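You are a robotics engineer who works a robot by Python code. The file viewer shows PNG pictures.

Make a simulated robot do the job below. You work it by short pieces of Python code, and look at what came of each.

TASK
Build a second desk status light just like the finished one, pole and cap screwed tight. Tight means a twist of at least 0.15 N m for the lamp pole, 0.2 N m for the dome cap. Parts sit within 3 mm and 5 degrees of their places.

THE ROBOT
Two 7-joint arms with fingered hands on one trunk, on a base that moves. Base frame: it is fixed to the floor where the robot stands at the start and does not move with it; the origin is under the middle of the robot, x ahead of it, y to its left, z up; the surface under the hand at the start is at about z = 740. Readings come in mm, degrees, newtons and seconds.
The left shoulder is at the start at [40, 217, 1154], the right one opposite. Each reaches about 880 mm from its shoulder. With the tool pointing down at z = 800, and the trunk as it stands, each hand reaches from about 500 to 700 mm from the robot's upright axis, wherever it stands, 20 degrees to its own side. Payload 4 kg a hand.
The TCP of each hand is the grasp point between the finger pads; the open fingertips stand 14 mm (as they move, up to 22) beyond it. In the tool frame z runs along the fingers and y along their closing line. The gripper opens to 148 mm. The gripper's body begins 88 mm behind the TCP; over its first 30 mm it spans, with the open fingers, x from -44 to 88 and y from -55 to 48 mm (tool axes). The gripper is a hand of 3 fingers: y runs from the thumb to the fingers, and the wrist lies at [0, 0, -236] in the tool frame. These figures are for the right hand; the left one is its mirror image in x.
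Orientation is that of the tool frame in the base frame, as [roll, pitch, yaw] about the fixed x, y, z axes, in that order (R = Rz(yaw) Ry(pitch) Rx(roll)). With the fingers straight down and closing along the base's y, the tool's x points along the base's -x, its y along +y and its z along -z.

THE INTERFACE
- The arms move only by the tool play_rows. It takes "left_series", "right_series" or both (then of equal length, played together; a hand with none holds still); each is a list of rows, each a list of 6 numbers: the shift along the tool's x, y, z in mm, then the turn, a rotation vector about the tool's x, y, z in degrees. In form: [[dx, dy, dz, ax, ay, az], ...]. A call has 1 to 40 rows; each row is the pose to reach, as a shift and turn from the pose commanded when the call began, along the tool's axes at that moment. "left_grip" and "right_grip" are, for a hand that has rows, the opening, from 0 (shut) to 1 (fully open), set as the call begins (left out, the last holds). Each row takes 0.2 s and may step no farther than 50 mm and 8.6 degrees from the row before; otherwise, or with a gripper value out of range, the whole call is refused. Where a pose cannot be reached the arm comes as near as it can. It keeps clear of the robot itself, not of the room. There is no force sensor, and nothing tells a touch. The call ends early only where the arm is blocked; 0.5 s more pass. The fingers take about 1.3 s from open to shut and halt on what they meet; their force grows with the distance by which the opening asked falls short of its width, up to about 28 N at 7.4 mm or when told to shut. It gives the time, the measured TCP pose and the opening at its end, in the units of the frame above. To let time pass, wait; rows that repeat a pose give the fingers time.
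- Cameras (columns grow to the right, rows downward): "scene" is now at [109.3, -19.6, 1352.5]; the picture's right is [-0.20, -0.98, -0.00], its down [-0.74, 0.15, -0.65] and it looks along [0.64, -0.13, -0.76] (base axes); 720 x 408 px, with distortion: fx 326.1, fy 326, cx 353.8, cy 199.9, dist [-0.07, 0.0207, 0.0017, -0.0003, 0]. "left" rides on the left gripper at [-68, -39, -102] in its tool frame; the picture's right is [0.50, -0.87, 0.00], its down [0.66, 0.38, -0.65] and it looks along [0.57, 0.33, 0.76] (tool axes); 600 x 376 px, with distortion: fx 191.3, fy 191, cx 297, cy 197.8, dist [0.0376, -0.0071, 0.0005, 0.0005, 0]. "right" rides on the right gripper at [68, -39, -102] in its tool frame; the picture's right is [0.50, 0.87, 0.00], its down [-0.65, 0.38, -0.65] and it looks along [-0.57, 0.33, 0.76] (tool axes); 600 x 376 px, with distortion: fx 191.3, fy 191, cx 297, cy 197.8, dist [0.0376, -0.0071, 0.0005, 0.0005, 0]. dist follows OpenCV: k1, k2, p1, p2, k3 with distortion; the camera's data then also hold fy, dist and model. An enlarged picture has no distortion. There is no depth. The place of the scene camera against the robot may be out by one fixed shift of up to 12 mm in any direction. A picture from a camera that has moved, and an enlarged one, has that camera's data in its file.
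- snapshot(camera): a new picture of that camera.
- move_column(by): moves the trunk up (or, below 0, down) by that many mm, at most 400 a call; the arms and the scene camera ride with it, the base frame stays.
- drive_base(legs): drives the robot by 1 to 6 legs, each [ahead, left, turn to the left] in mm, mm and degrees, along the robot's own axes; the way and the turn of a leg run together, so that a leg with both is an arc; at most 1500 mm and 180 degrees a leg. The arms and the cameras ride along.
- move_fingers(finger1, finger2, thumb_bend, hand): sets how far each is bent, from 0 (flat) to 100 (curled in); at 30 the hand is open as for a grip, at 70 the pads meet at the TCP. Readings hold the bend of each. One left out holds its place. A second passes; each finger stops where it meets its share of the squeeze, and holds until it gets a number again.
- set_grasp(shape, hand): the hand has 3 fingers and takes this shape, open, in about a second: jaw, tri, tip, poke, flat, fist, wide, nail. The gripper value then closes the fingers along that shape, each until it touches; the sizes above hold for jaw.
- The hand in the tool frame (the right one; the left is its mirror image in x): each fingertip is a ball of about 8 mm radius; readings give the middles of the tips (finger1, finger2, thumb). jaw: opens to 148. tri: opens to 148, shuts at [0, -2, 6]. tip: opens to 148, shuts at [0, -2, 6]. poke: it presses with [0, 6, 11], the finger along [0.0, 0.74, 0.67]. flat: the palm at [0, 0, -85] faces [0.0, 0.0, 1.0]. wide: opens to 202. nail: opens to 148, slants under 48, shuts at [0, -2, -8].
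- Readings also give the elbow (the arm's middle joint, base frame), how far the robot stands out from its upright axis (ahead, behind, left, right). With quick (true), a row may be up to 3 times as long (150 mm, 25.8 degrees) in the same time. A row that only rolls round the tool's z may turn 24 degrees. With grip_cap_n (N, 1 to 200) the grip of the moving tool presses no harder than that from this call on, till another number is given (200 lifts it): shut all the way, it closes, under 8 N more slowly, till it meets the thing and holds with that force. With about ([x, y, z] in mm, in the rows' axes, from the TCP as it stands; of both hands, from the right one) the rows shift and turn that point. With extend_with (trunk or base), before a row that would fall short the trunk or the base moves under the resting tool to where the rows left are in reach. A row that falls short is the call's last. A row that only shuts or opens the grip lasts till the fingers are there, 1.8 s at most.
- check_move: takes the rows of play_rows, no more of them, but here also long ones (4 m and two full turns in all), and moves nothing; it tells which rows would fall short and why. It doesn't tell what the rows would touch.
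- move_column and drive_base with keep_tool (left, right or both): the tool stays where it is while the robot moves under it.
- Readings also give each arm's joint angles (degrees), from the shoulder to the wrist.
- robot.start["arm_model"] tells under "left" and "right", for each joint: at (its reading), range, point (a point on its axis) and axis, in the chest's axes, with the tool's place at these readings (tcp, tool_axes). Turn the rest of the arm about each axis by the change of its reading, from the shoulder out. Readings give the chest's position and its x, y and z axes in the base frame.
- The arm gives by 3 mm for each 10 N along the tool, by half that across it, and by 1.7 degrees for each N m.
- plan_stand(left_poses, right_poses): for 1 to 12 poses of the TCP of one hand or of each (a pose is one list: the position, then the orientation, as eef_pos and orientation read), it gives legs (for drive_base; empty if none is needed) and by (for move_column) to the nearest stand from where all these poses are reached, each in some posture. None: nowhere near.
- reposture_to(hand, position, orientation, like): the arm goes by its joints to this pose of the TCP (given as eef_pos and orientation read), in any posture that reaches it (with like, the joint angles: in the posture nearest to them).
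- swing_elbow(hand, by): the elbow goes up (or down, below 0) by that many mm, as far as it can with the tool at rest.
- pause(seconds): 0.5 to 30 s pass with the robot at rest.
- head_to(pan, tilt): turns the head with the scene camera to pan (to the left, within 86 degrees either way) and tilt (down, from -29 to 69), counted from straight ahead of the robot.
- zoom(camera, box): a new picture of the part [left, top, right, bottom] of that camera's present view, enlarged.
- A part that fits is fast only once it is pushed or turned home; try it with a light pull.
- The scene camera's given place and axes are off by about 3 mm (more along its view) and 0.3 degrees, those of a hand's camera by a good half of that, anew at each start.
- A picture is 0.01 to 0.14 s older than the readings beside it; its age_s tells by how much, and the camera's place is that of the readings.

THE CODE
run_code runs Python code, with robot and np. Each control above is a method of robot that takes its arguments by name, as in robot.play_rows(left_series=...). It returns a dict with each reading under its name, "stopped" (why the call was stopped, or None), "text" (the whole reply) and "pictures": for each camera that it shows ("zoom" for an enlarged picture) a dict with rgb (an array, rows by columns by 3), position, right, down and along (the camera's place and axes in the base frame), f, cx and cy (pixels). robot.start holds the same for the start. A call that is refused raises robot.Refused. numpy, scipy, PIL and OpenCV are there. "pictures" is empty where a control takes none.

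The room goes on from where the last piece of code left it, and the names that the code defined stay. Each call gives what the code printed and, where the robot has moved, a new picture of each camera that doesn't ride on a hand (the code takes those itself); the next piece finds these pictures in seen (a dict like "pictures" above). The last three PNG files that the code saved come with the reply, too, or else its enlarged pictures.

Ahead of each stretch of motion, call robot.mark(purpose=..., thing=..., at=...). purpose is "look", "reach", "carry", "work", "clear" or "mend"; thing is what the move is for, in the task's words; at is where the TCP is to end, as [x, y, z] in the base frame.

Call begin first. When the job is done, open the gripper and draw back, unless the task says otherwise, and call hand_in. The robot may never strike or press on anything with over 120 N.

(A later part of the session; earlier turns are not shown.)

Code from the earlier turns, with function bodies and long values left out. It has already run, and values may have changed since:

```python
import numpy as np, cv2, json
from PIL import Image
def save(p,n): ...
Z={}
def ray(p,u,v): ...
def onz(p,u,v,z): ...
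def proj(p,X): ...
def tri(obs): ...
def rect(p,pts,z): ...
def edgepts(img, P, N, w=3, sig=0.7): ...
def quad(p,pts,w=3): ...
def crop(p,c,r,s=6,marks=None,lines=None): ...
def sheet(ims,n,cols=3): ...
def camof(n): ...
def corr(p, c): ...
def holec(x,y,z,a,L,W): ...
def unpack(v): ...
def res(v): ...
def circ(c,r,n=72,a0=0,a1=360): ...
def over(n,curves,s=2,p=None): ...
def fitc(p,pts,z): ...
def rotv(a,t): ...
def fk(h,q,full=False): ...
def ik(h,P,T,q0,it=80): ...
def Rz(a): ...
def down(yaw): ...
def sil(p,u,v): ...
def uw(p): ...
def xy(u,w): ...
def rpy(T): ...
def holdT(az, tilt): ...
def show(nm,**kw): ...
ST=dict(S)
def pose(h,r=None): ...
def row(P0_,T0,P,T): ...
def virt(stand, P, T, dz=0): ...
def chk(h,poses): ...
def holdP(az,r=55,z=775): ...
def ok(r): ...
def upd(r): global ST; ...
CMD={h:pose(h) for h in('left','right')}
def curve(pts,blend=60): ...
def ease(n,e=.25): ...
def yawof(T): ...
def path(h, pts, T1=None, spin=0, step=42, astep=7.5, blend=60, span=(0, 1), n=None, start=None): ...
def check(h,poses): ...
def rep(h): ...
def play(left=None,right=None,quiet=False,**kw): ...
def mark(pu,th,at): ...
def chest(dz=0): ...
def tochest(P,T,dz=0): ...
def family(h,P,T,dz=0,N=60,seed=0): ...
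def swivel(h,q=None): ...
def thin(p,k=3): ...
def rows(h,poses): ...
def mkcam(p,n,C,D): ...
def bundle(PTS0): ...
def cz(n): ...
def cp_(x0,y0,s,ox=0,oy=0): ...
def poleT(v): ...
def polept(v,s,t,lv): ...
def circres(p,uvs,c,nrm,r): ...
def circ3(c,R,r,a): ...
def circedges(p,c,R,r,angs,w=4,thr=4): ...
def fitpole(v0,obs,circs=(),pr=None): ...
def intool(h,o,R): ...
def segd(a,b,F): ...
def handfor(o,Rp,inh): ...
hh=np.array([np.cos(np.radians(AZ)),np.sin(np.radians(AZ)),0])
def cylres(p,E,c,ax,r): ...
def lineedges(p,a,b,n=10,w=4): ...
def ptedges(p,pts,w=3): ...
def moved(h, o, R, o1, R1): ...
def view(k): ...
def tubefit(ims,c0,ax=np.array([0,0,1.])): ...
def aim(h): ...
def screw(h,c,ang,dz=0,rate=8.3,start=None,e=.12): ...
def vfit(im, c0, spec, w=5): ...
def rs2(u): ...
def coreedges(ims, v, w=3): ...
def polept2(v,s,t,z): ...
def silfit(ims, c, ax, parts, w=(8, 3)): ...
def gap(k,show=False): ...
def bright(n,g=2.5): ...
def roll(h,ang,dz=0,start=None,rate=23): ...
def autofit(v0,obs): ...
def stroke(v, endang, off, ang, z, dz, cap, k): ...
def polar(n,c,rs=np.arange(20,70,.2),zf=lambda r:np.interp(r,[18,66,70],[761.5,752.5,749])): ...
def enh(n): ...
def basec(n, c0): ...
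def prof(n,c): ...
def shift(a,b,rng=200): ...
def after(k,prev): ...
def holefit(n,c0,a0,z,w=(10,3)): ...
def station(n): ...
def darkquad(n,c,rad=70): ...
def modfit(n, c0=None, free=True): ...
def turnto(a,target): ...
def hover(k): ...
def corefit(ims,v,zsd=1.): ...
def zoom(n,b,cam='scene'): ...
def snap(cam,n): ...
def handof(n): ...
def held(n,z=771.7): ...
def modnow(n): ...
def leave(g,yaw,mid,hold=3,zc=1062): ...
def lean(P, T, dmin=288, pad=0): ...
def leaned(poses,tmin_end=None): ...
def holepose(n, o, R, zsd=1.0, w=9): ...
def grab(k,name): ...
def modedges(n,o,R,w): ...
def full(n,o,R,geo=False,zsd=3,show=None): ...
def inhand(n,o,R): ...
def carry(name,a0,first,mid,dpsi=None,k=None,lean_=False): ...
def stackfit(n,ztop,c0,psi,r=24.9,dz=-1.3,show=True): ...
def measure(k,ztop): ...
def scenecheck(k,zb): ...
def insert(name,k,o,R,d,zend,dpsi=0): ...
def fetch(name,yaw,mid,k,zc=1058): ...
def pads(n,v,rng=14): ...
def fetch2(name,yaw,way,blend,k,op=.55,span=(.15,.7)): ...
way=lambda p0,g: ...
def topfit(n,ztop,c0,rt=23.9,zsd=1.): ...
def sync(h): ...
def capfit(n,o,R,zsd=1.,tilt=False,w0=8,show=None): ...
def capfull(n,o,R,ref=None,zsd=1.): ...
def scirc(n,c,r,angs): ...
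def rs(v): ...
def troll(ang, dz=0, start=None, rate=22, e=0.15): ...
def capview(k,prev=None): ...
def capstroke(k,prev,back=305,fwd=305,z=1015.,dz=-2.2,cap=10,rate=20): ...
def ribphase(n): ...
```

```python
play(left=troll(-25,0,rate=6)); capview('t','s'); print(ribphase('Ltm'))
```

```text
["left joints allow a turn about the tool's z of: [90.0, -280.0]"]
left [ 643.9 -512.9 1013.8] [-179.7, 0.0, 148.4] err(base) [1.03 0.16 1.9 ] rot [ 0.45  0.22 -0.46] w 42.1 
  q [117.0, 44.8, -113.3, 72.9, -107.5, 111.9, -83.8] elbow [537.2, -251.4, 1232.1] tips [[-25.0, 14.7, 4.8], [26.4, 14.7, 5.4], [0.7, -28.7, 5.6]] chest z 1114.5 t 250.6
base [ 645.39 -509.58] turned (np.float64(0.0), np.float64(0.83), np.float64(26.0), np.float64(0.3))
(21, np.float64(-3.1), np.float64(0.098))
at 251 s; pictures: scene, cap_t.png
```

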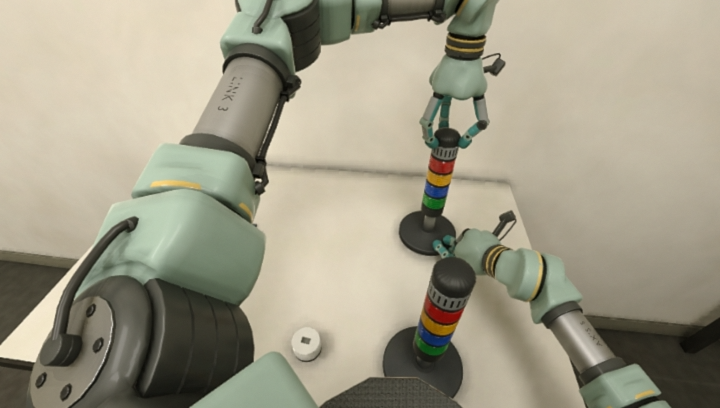

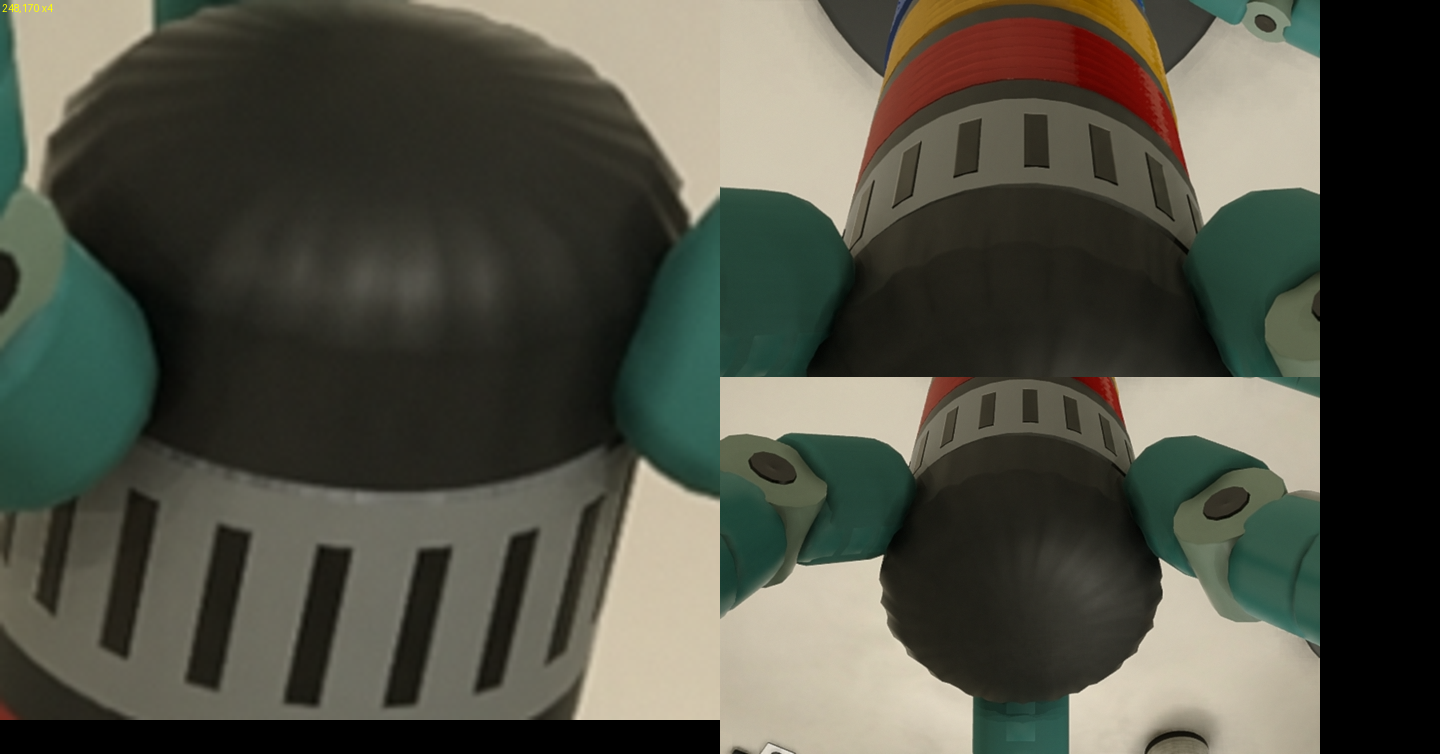

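```python
from scipy.ndimage import map_coordinates, gaussian_filter
def colprof(n,u0,u1,v0=255,v1=335):
    g=Z[n]['rgb'].astype(float).mean(2); return g[v0:v1,u0:u1].mean(1)
def edges(n,u0,u1):
    pr=colprof(n,u0,u1); d=np.gradient(pr); out=[]
    return pr
names=['Skt','Slu','Slt','Smt','Snu','Snt','Sot','Spt','Squ','Sqt','Srt','Sst','Stt']
# register every picture on the slits of the buzzer, then find the cap's lower edge
import cv2
ref=Z['Stt']['rgb'].astype(np.float32).mean(2)
for n in names:
    g=Z[n]['rgb'].astype(np.float32).mean(2)
    # slit at right-centre (u~356) : top edge; cap edge above it
    def sub(pr,lo,hi,sign):
        d=sign*np.gradient(pr); i=lo+np.argmax(d[lo:hi]); w=d[i-2:i+3].clip(0); return (np.arange(i-2,i+3)*w).sum()/w.sum()
    res=[]
    band=g[312:322,340:395].mean(0)
    for lo,hi in((5,25),(28,48)):
        uc=340+lo+np.argmin(gaussian_filter(band,1.5)[lo:hi]); uc+=2
        pr=g[:,uc-1:uc+2].mean(1); e=sub(pr,275,302,1); s=sub(pr,int(e)+5,int(e)+22,-1); res.append((uc,round(e,2),round(s,2),round(s-e,2)))
    print(n,res)
```

```text
Skt [(np.int64(359), np.float64(300.9), np.float64(304.53), np.float64(3.63)), (np.int64(380), np.float64(285.42), np.float64(300.48), np.float64(15.06))]
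Slu [(np.int64(359), np.float64(291.78), np.float64(307.25), np.float64(15.47)), (np.int64(379), np.float64(288.28), np.float64(303.43), np.float64(15.15))]
Slt [(np.int64(358), np.float64(291.74), np.float64(307.14), np.float64(15.4)), (np.int64(379), np.float64(288.04), np.float64(303.1), np.float64(15.05))]
Smt [(np.int64(359), np.float64(292.08), np.float64(307.33), np.float64(15.25)), (np.int64(380), np.float64(288.4), np.float64(303.35), np.float64(14.94))]
Snu [(np.int64(359), np.float64(296.32), np.float64(311.63), np.float64(15.31)), (np.int64(379), np.float64(292.61), np.float64(307.66), np.float64(15.06))]
Snt [(np.int64(360), np.float64(283.97), np.float64(299.87), np.float64(15.91)), (np.int64(379), np.float64(277.37), np.float64(296.44), np.float64(19.07))]
Sot [(np.int64(359), np.float64(296.66), np.float64(311.91), np.float64(15.25)), (np.int64(379), np.float64(297.71), np.float64(307.73), np.float64(10.02))]
Spt [(np.int64(359), np.float64(296.63), np.float64(311.47), np.float64(14.84)), (np.int64(379), np.float64(292.85), np.float64(307.47), np.float64(14.62))]
Squ [(np.int64(358), np.float64(290.23), np.float64(305.44), np.float64(15.2)), (np.int64(379), np.float64(286.77), np.float64(301.5), np.float64(14.73))]
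Sqt [(np.int64(359), np.float64(291.17), np.float64(305.55), np.float64(14.37)), (np.int64(380), np.float64(275.12), np.float64(290.49), np.float64(15.37))]
Srt [(np.int64(357), np.float64(292.13), np.float64(306.44), np.float64(14.31)), (np.int64(378), np.float64(288.79), np.float64(302.67), np.float64(13.88))]
Sst [(np.int64(357), np.float64(292.13), np.float64(306.37), np.float64(14.24)), (np.int64(378), np.float64(288.79), np.float64(302.59), np.float64(13.8))]
Stt [(np.int64(356), np.float64(292.37), np.float64(306.56), np.float64(14.19)), (np.int64(377), np.float64(289.26), np.float64(303.04), np.float64(13.78))]
at 251 s; pictures: none, as the robot has not moved
```

```python
play(left=troll(-40,0,rate=7)); capview('u','t'); print(ribphase('Lum'))
```

```text
["left joints allow a turn about the tool's z of: [50.0, -320.0]"]
left [ 643.8 -512.8 1013.7] [-179.7, 0.1, 108.7] err(base) [0.93 0.26 1.8 ] rot [ 0.56 -0.03 -0.76] w 42.6 
  q [118.3, 44.1, -116.3, 72.5, -105.0, 110.4, -123.5] elbow [534.6, -249.9, 1240.5] tips [[-25.0, 14.7, 4.8], [26.4, 14.7, 5.4], [0.7, -28.7, 5.6]] chest z 1114.5 t 252.5
base [ 645.33 -509.6 ] turned (np.float64(0.0), np.float64(0.81), np.float64(-6.75), np.float64(0.22))
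(21, np.float64(-2.1), np.float64(0.103))
at 252 s; pictures: scene, cap_u.png
```

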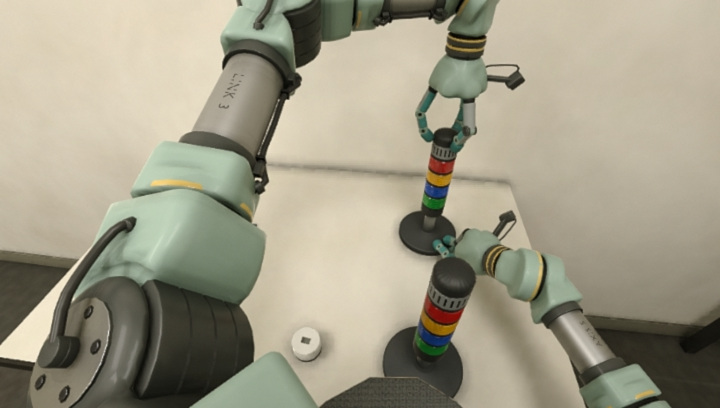

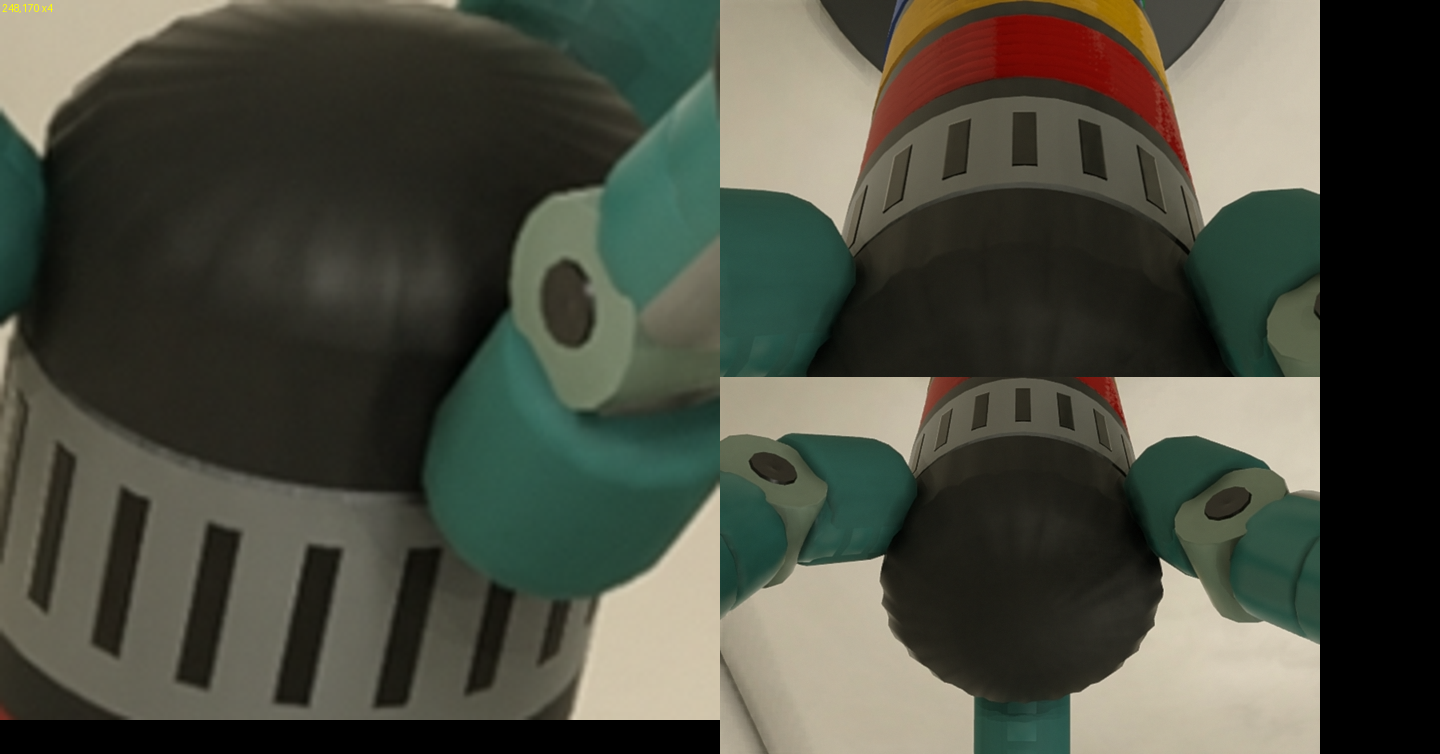

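```python
play(left=troll(-25,0,rate=6)); capview('w','u'); print(ribphase('Lwm'))
```

```text
["left joints allow a turn about the tool's z of: [20.0, -340.0]"]
left [ 643.6 -512.7 1013.7] [179.9, 0.0, 83.8] err(base) [0.73 0.36 1.8 ] rot [ 0.17 -0.04 -0.86] w 43.1 
  q [119.1, 43.9, -117.7, 72.9, -103.7, 109.3, -147.8] elbow [534.8, -253.4, 1238.1] tips [[-25.0, 14.7, 4.8], [26.4, 14.7, 5.4], [0.7, -28.7, 5.6]] chest z 1114.5 t 253.9
base [ 645.53 -509.48] turned (np.float64(0.0), np.float64(0.84), np.float64(-6.5), np.float64(0.31))
(21, np.float64(-1.7), np.float64(0.106))
at 254 s; pictures: scene, cap_w.png
```

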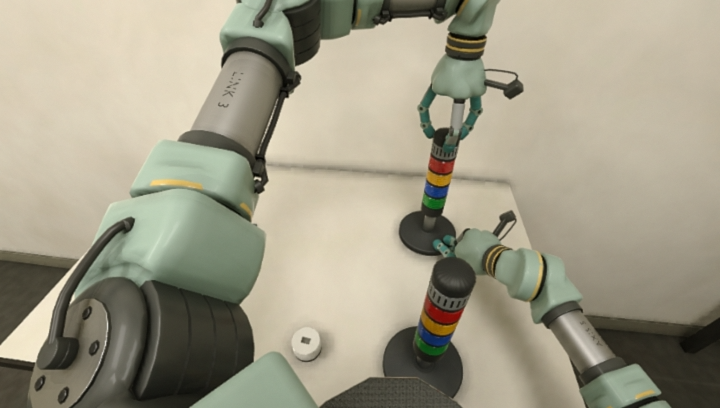

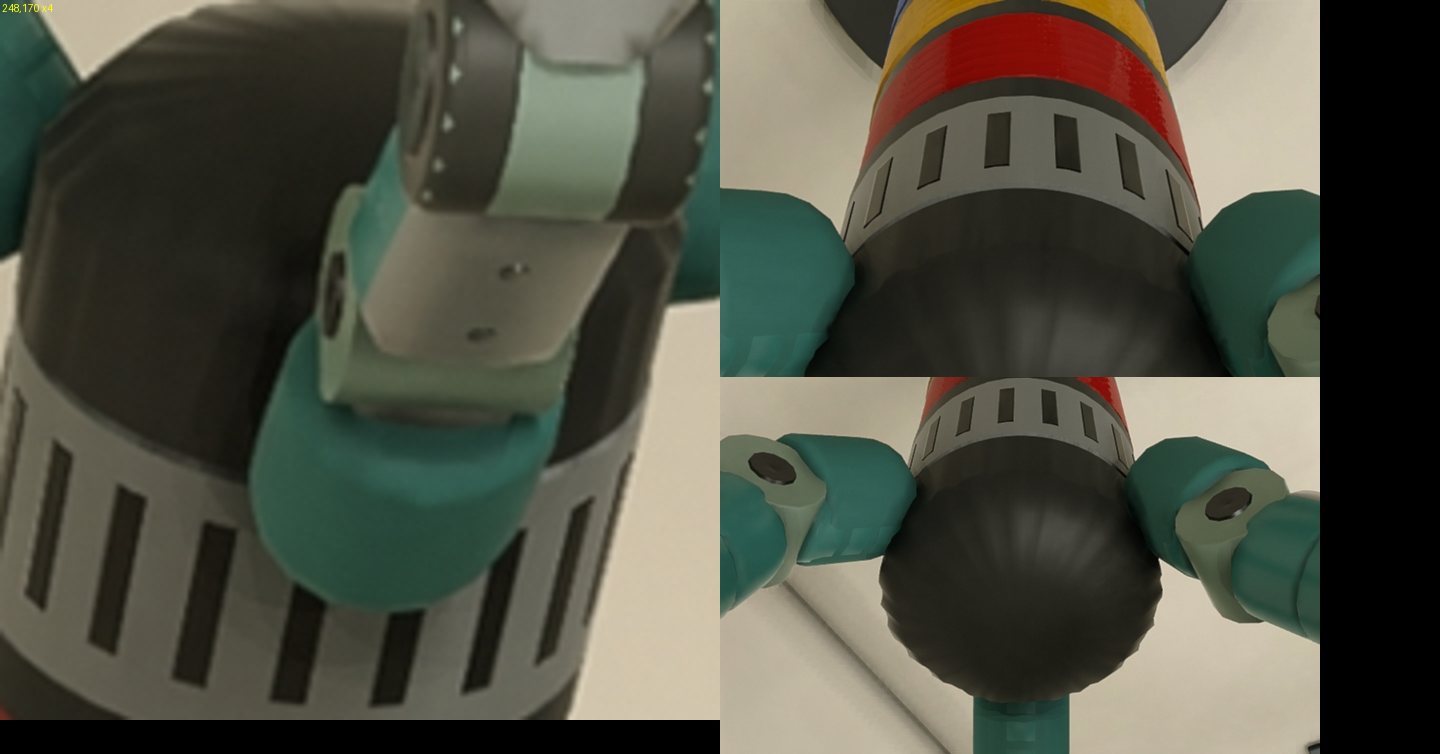

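```python
names=['Squ','Sqt','Srt','Sst','Stt','Sut','Swt']
def sub(pr,lo,hi,sign):
    d=sign*np.gradient(pr); i=lo+np.argmax(d[lo:hi]); w=d[i-2:i+3].clip(0); return (np.arange(i-2,i+3)*w).sum()/w.sum()
for n in names:
    im=Z[n]['rgb'].astype(float); g=im.mean(2)
    out=[]
    for u in (275,330,346,395):
        pr=g[:,u-1:u+2].mean(1); out.append(round(sub(pr,255,302,1),2))
    r=(im[...,0]-im[...,1]); red=[round(sub(r[:,u-3:u+4].mean(1),335,400,1),2) for u in (270,300,330,360)]
    gb=[round(sub(g[:,u-1:u+2].mean(1),352,372,-1),2) for u in (318,345)]
    print(n,'cap edge',[float(v) for v in out],'buzzer bottom',[float(v) for v in gb],'red top',[float(v) for v in red],Z[n]['position'])
Image.fromarray(np.r_[np.c_['1',Z['Squ']['rgb'],Z['Stt']['rgb']],np.c_['1',Z['Sut']['rgb'],Z['Swt']['rgb']]]).save('four_a.png')
```

```text
Squ cap edge [274.8, 289.59, 290.62, 280.39] buzzer bottom [357.64, 358.15] red top [361.11, 371.61, 375.05, 371.05] [ 109.8 -337.2 1324.1]
Sqt cap edge [274.68, 290.54, 291.59, 260.89] buzzer bottom [357.76, 358.54] red top [361.08, 371.66, 375.21, 371.28] [ 109.8 -337.2 1324.1]
Srt cap edge [298.92, 279.44, 292.4, 282.2] buzzer bottom [358.66, 359.16] red top [363.07, 372.69, 375.95, 371.86] [ 109.9 -337.2 1324.1]
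Sst cap edge [267.21, 291.34, 292.38, 282.22] buzzer bottom [358.59, 359.11] red top [362.87, 372.59, 375.91, 371.82] [ 109.8 -337.2 1324.1]
Stt cap edge [297.59, 291.62, 292.59, 282.49] buzzer bottom [358.73, 359.3] red top [362.14, 372.72, 376.03, 371.92] [ 109.8 -337.2 1324.1]
Sut cap edge [275.26, 291.95, 292.75, 254.56] buzzer bottom [358.9, 359.12] red top [363.04, 372.99, 376.1, 371.72] [ 109.9 -337.2 1324.1]
Swt cap edge [274.63, 253.98, 284.0, 281.47] buzzer bottom [358.66, 358.74] red top [363.02, 372.89, 375.77, 371.05] [ 109.9 -337.2 1324.1]
at 254 s; pictures: four_a.png
```

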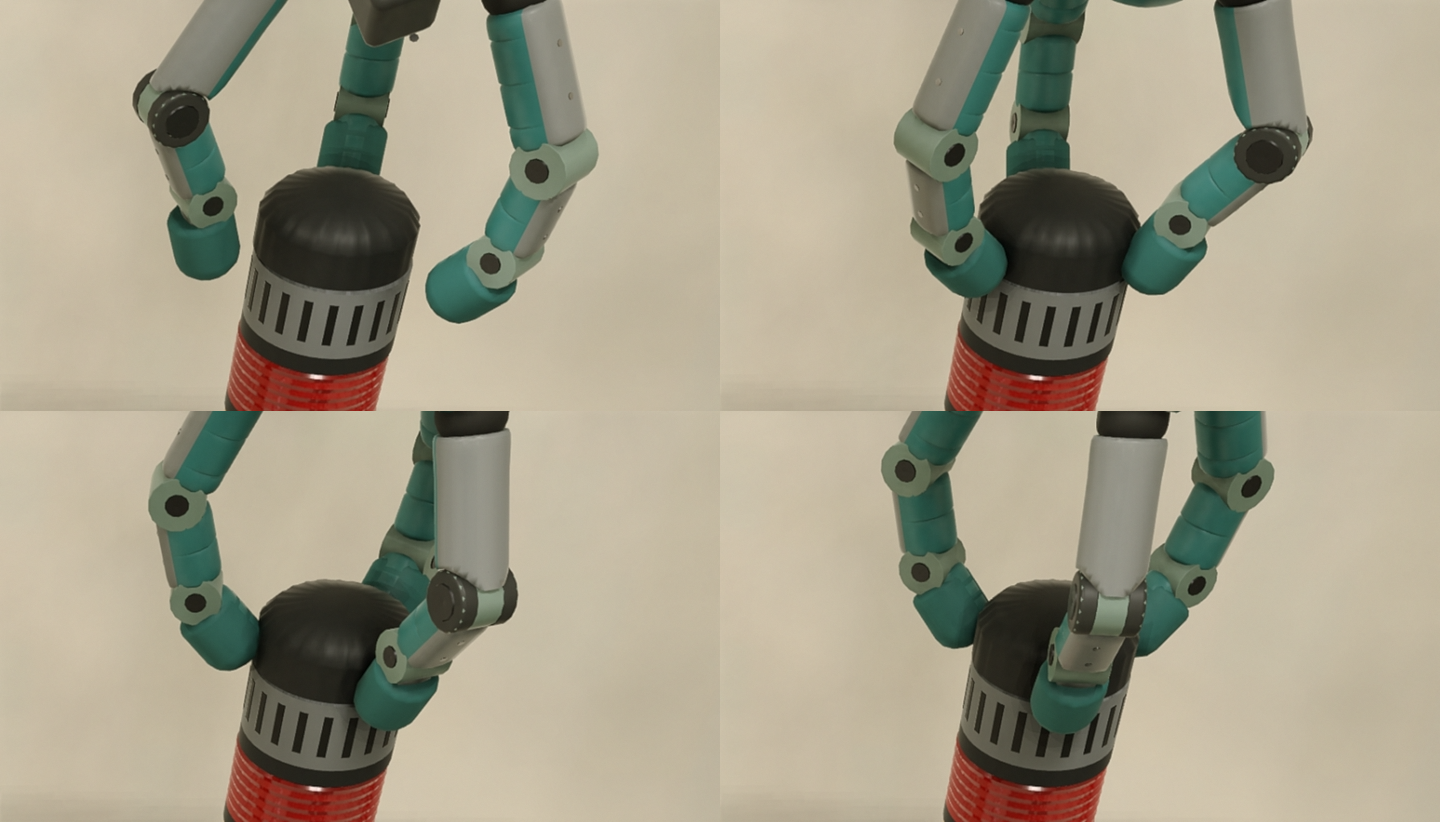

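```python
play(left=troll(-17,0,rate=6)); capview('x','w'); print(ribphase('Lxm'))
```

```text
["left joints allow a turn about the tool's z of: [0.0, -360.0]"]
left [ 643.5 -512.8 1013.7] [179.9, 0.0, 66.7] err(base) [0.63 0.26 1.8 ] rot [ 0.14 -0.11 -0.76] w 43.0 
  q [119.6, 43.7, -118.7, 72.8, -102.9, 108.6, -164.8] elbow [534.4, -251.2, 1243.8] tips [[-25.0, 14.7, 4.8], [26.4, 14.7, 5.4], [0.7, -28.7, 5.6]] chest z 1114.5 t 255.0
base [ 645.62 -509.47] turned (np.float64(-0.25), np.float64(0.78), np.float64(6.25), np.float64(0.37))
(21, np.float64(-1.4), np.float64(0.122))
at 255 s; pictures: scene, cap_x.png
```

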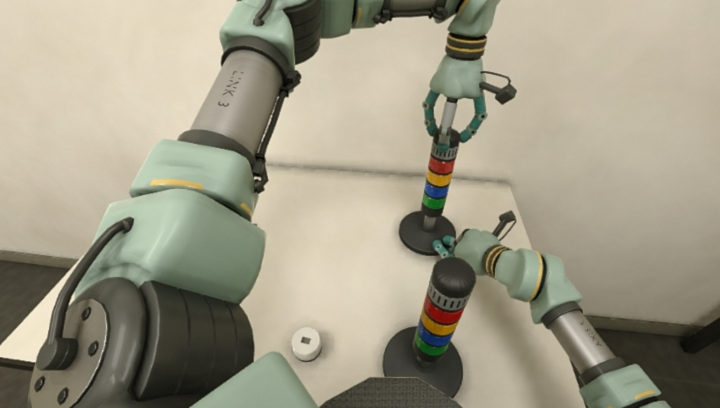

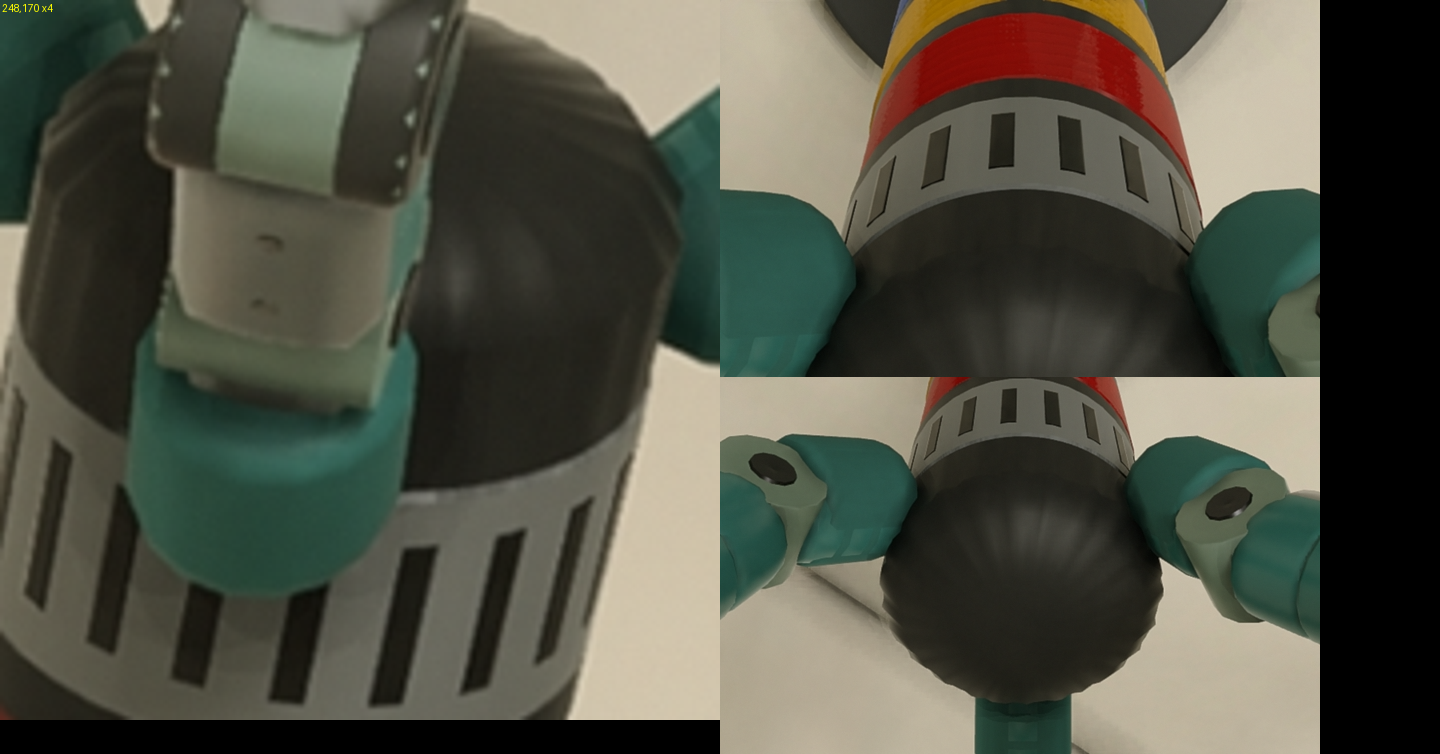

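```python
capstroke('y','x',back=230,fwd=60,z=1014.2,dz=-0.8,cap=14,rate=9)
for n in ('Lyv','Lym'): print(n,ribphase(n))
rep('right')
```

```text
every row is in reach
["left joints allow a turn about the tool's z of: [230.0, -130.0]"]
left [ 643.4 -512.6 1015.9] [-179.9, -0.2, -63.9] err(base) [0.53 0.46 1.7 ] rot [-0.14  0.09 -0.16] w 67.6 
  q [110.8, 46.0, -100.8, 72.9, -119.5, 121.4, 60.5] elbow [544.2, -249.2, 1208.0] tips [[-35.8, 20.1, 6.1], [36.2, 21.3, 6.7], [-0.5, -41.9, 6.4]] chest z 1114.5 t 259.3
["left joints allow a turn about the tool's z of: [230.0, -130.0]"]
left [ 642.9 -511.9 1014.6] [-179.9, -0.1, -63.9] err(base) [0.03 1.16 0.4 ] rot [-0.14 -0.01 -0.16] w 44.4 
  q [110.7, 46.0, -100.8, 72.9, -119.5, 121.3, 60.5] elbow [544.2, -249.2, 1208.0] tips [[-26.2, 14.1, 4.3], [26.1, 14.9, 4.1], [-0.5, -28.9, 5.5]] chest z 1114.5 t 260.9
["left joints allow a turn about the tool's z of: [170.0, -190.0]"]
left [ 643.4 -511.9 1013.7] [-179.6, -0.1, -122.5] err(base) [0.53 1.16 0.3 ] rot [ 0.18  0.25 -1.56] w 44.7 
  q [113.9, 45.7, -106.9, 73.1, -113.8, 116.6, 4.0] elbow [543.1, -251.7, 1218.3] tips [[-24.3, 15.7, 4.3], [28.5, 10.8, 5.2], [0.4, -28.6, 5.0]] chest z 1114.5 t 263.2
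base [ 645.31 -509.9 ] turned (np.float64(-0.5), np.float64(0.76), np.float64(-7.0), np.float64(0.33))
Lyv (39, np.float64(8.1), np.float64(0.019))
Lym (23, np.float64(-6.4), np.float64(0.072))
right [ 588.4 -540.   783.4] [-121.6, -6.4, -63.5] err(base) [-1.17  1.58  3.19] rot [-0.09 -0.19  0.12] w 0.0 
  q [56.1, -9.8, -72.3, 59.3, -126.6, 38.5, -33.6] elbow [126.0, -661.7, 926.9] tips [[8.0, 8.7, 13.8], [-14.7, 6.8, 14.9], [0.3, 33.8, -10.9]] chest z 1114.5 t 263.2
at 263 s; pictures: scene, cap_y.png, pre_y.png
```

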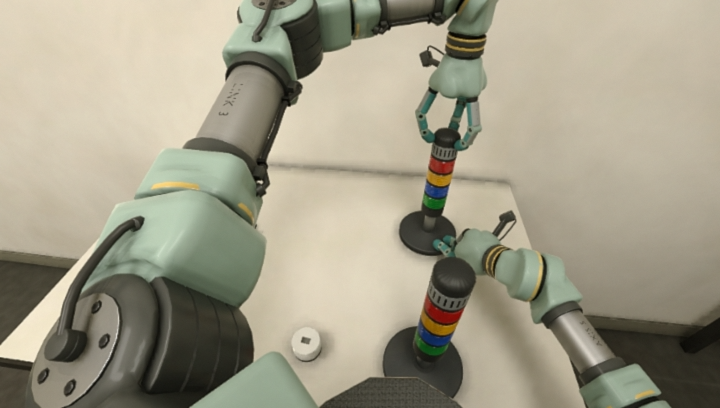

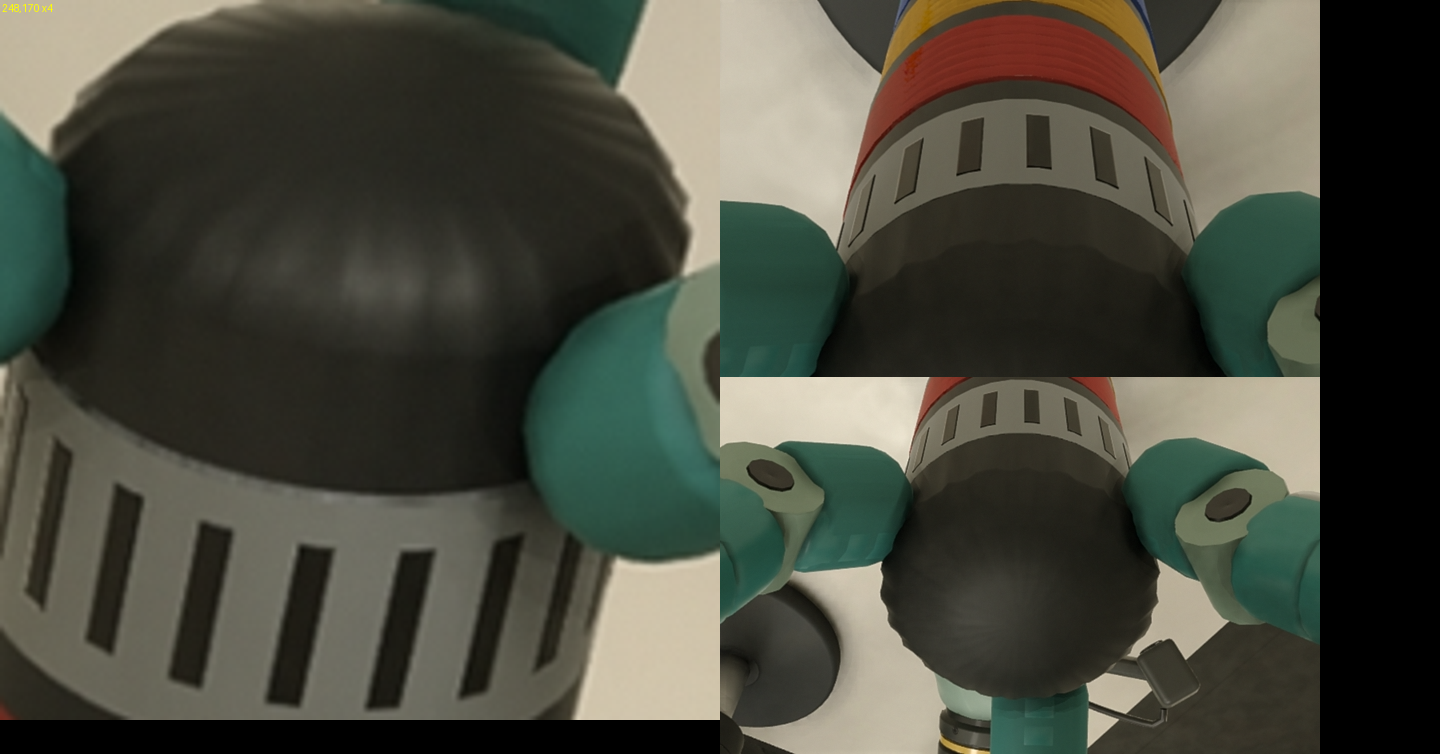

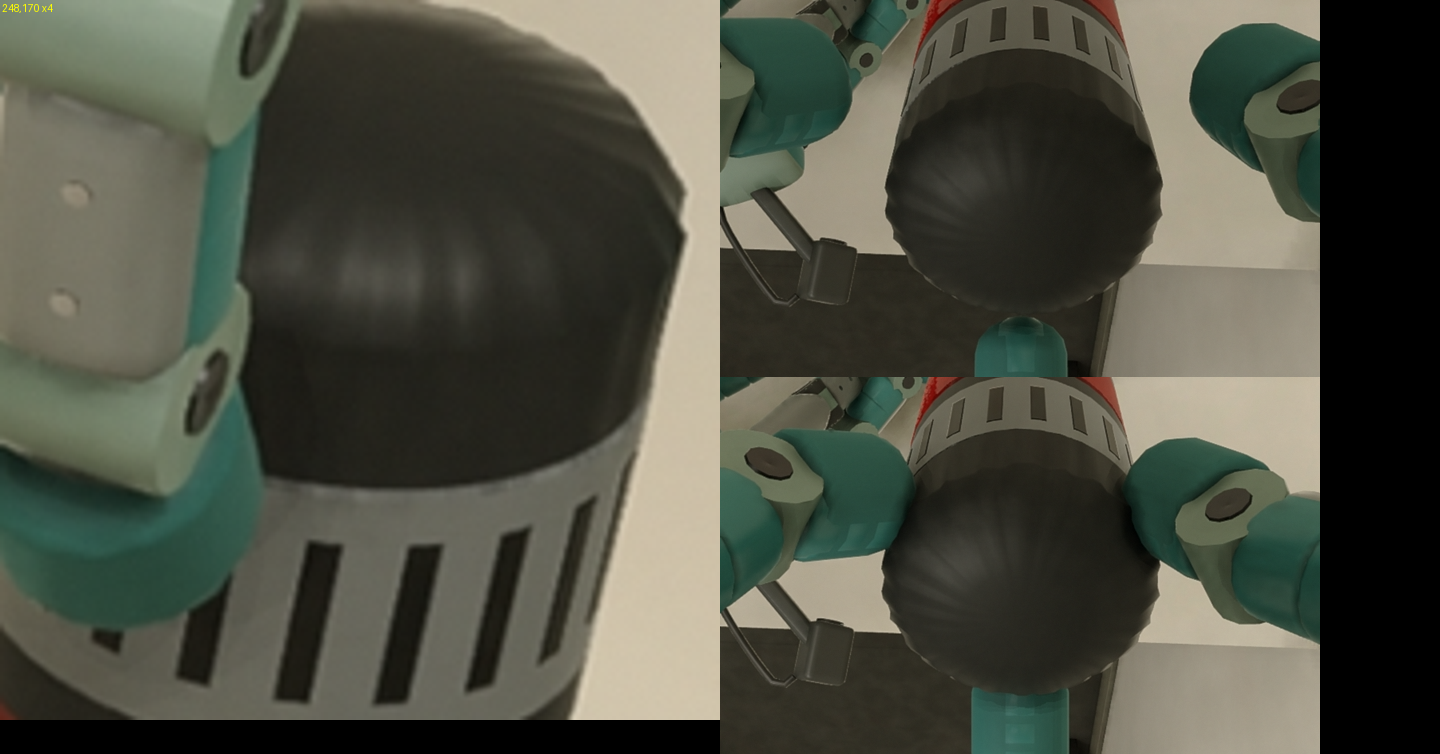

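```python
pl,Tl=CMD['left']; pr_,Tr=CMD['right']
h3=np.r_[hh[:2],0.]
L1=np.array([570.,-330.,1100.]); R1=pr_-h3*85+np.array([0,-15,85.])
wl=[pl+np.array([0,0,75.]),L1]; wr=[pr_-h3*12+np.array([0,0,30.]),R1]
PL=path('left',wl,step=36,blend=35); PRr=path('right',wr,n=len(PL),blend=20)
print(len(PL),check('left',PL),'|',check('right',PRr)); print(np.array([p for p,_ in PL]).round(0)); print(np.array([p for p,_ in PRr]).round(0))
```

```text
9 every row is in reach | every row is in reach
[[ 643. -513. 1027.]
 [ 643. -513. 1055.]
 [ 637. -499. 1085.]
 [ 625. -467. 1091.]
 [ 611. -434. 1093.]
 [ 598. -402. 1095.]
 [ 585. -369. 1098.]
 [ 575. -342. 1099.]
 [ 570. -330. 1100.]]
[[ 587. -542.  786.]
 [ 582. -545.  799.]
 [ 573. -550.  813.]
 [ 562. -557.  824.]
 [ 549. -564.  834.]
 [ 537. -572.  844.]
 [ 525. -579.  853.]
 [ 515. -586.  862.]
 [ 511. -588.  865.]]
at 263 s; pictures: scene
```

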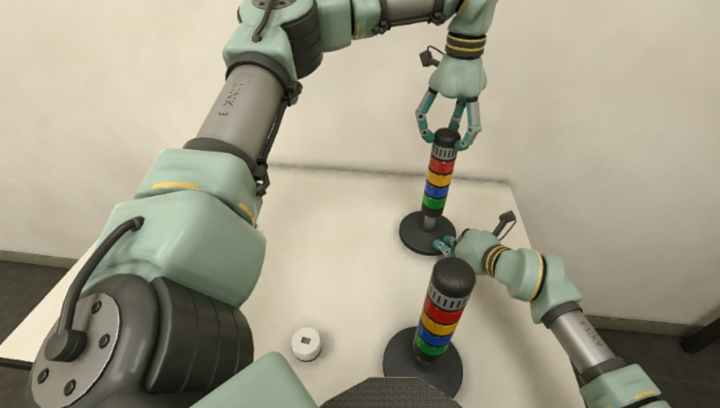

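```python
wr=[pr_+np.array([0,0,28.]),R1]; PRr=path('right',wr,n=len(PL),blend=15); print(check('right',PRr))
mark('clear','dome cap',L1)
play(left=[CMD['left']],left_grip=.6,grip_cap_n=200)
assert ST['left_grip_width']>65
play(left=PL,right=PRr)
zoom('Fnew',[370,110,520,270]); zoom('Fmod',[370,245,520,405])
sheet([Image.fromarray(Z['Fnew']['rgb']),Image.fromarray(Z['Fmod']['rgb'])],'final_a',2)
```

```text
every row is in reach
["left joints allow a turn about the tool's z of: [170.0, -190.0]"]
left [ 642.2 -513.9 1014.2] [-179.6, 0.1, -123.8] err(base) [-0.67 -0.84  0.8 ] rot [ 0.18  0.06 -0.26] w 89.0 
  q [114.0, 45.6, -107.0, 73.4, -113.7, 116.6, 2.8] elbow [543.1, -251.7, 1218.3] tips [[-45.4, 25.7, 6.0], [45.0, 26.2, 6.4], [0.3, -52.5, 5.7]] chest z 1114.5 t 265.0
["left joints allow a turn about the tool's z of: [170.0, -190.0]", "right joints allow a turn about the tool's z of: [230.0, -240.0]"]
left [ 570.  -331.1 1100.6] [-179.4, 0.0, -123.9] err(base) [ 0.  -1.1  0.6] rot [ 0.38  0.16 -0.16] w 89.4 
  q [144.4, 69.0, -116.9, 103.7, -120.8, 140.3, -4.2] elbow [512.5, -72.5, 1232.9] tips [[-45.4, 25.7, 6.0], [45.0, 26.2, 6.4], [0.3, -52.5, 5.7]] chest z 1114.5 t 267.5
right [ 510.7 -589.2  865.8] [-122.0, -6.5, -63.6] err(base) [-0.06 -0.78  0.59] rot [-0.5  -0.05  0.09] w 0.0 
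  q [61.0, 6.8, -71.1, 88.2, -135.0, 51.3, -19.7] elbow [61.1, -747.2, 945.2] tips [[8.0, 8.7, 13.8], [-16.1, 8.0, 14.8], [0.3, 33.8, -10.9]] chest z 1114.5 t 267.5
at 267 s; pictures: scene, final_a.png
```

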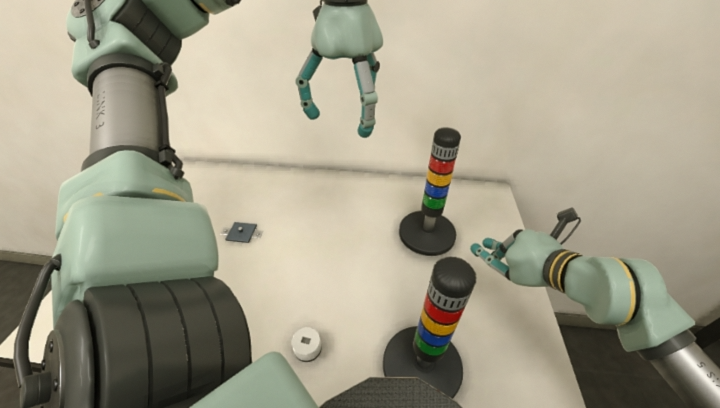

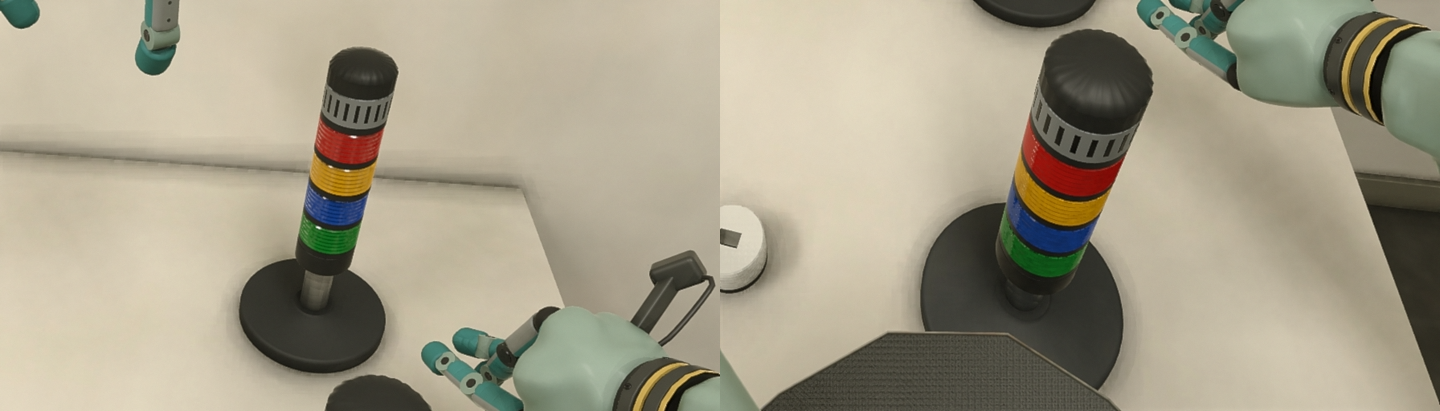

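```python
mark('clear','base',CMD['right'][0])
r=upd(robot.set_grasp(shape='jaw',hand='right')); print(r['stopped']); rep('right')
snap('right','Rfin'); snap('left','Lfin')
zoom('Fn1',[385,120,505,188]); zoom('Fn2',[375,185,495,253]); zoom('Fm1',[385,250,505,318]); zoom('Fm2',[375,310,495,378])
def ringz(name,xy,zs,Rr=25.):
    p=Z[name]; d=p['position'][:2]-np.array(xy); d/=np.linalg.norm(d)
    P=np.array([[xy[0]+Rr*d[0],xy[1]+Rr*d[1],z] for z in zs]); uv=proj(p,P)
    ok=(uv[:,0]>2)&(uv[:,0]<717)&(uv[:,1]>2)&(uv[:,1]<405)
    c=np.stack([map_coordinates(p['rgb'][...,k].astype(float),[uv[:,1],uv[:,0]],order=1) for k in range(3)],1); return c,ok
zs=np.arange(800,1015,.25)
for nm,xy in (('Fn1',(642.5,-513)),('Fn2',(642.5,-513)),('Fm1',(332,-458)),('Fm2',(332,-458))):
    c,ok=ringz(nm,xy,zs); br=c.max(1)>75; e=[(float(zs[i]),'on' if br[i] else 'off') for i in range(1,len(zs)) if ok[i] and ok[i-1] and br[i]!=br[i-1]]
    print(nm,e)
sheet([Image.fromarray(Z[k]['rgb']) for k in ('Fn1','Fm1','Fn2','Fm2','Rfin','Lfin')],'final_b',2)
```

```text
None
right [ 509.2 -589.2  865.5] [-122.0, -6.5, -63.6] err(base) [-1.56 -0.78  0.29] rot [-0.5  -0.05  0.09] w 148.3 
  q [61.0, 6.9, -71.1, 88.2, -134.9, 51.4, -19.7] elbow [60.7, -750.6, 948.9] tips [[66.2, 37.4, 8.9], [-70.1, 39.8, 7.6], [0.3, -76.4, 8.6]] chest z 1114.5 t 268.4
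Fn1 [(904.5, 'on'), (931.0, 'off'), (936.75, 'on'), (963.25, 'off'), (969.25, 'on'), (974.5, 'off'), (989.5, 'on'), (994.75, 'off'), (1012.25, 'on')]
Fn2 [(813.25, 'off'), (840.25, 'on'), (843.25, 'off'), (844.0, 'on'), (847.25, 'off'), (848.0, 'on'), (851.25, 'off'), (852.0, 'on'), (855.5, 'off'), (856.0, 'on'), (859.5, 'off'), (860.0, 'on'), (863.5, 'off'), (864.0, 'on'), (866.5, 'off'), (873.0, 'on'), (898.0, 'off'), (904.25, 'on')]
Fm1 [(960.25, 'off'), (966.75, 'on'), (992.25, 'off')]
Fm2 [(835.75, 'on'), (861.5, 'off'), (868.5, 'on'), (894.5, 'off'), (900.75, 'on'), (927.5, 'off'), (933.75, 'on'), (960.25, 'off')]
at 268 s; pictures: scene, final_b.png
```

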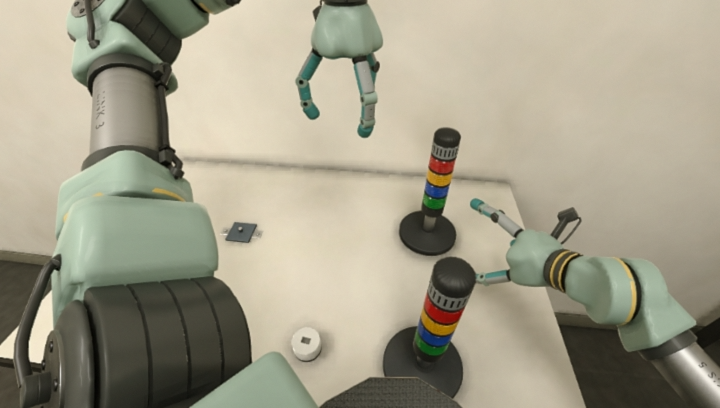

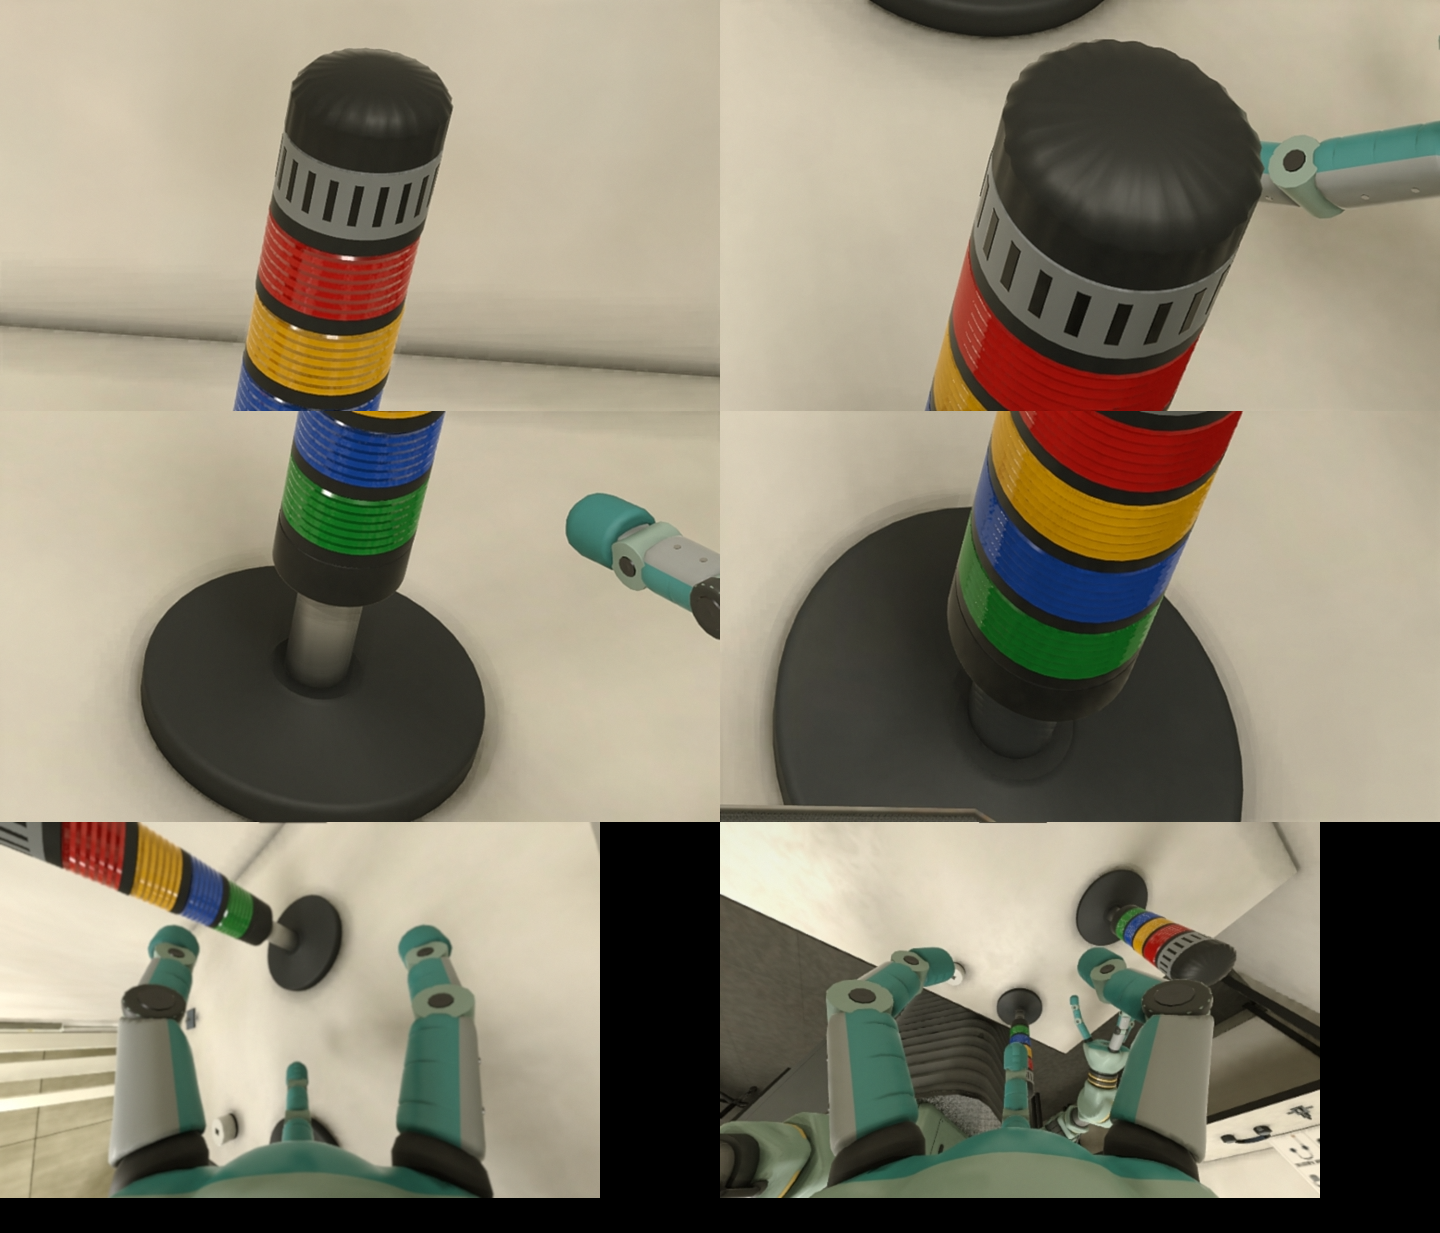

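Request:
hand_in()

```text
Handed in.
```

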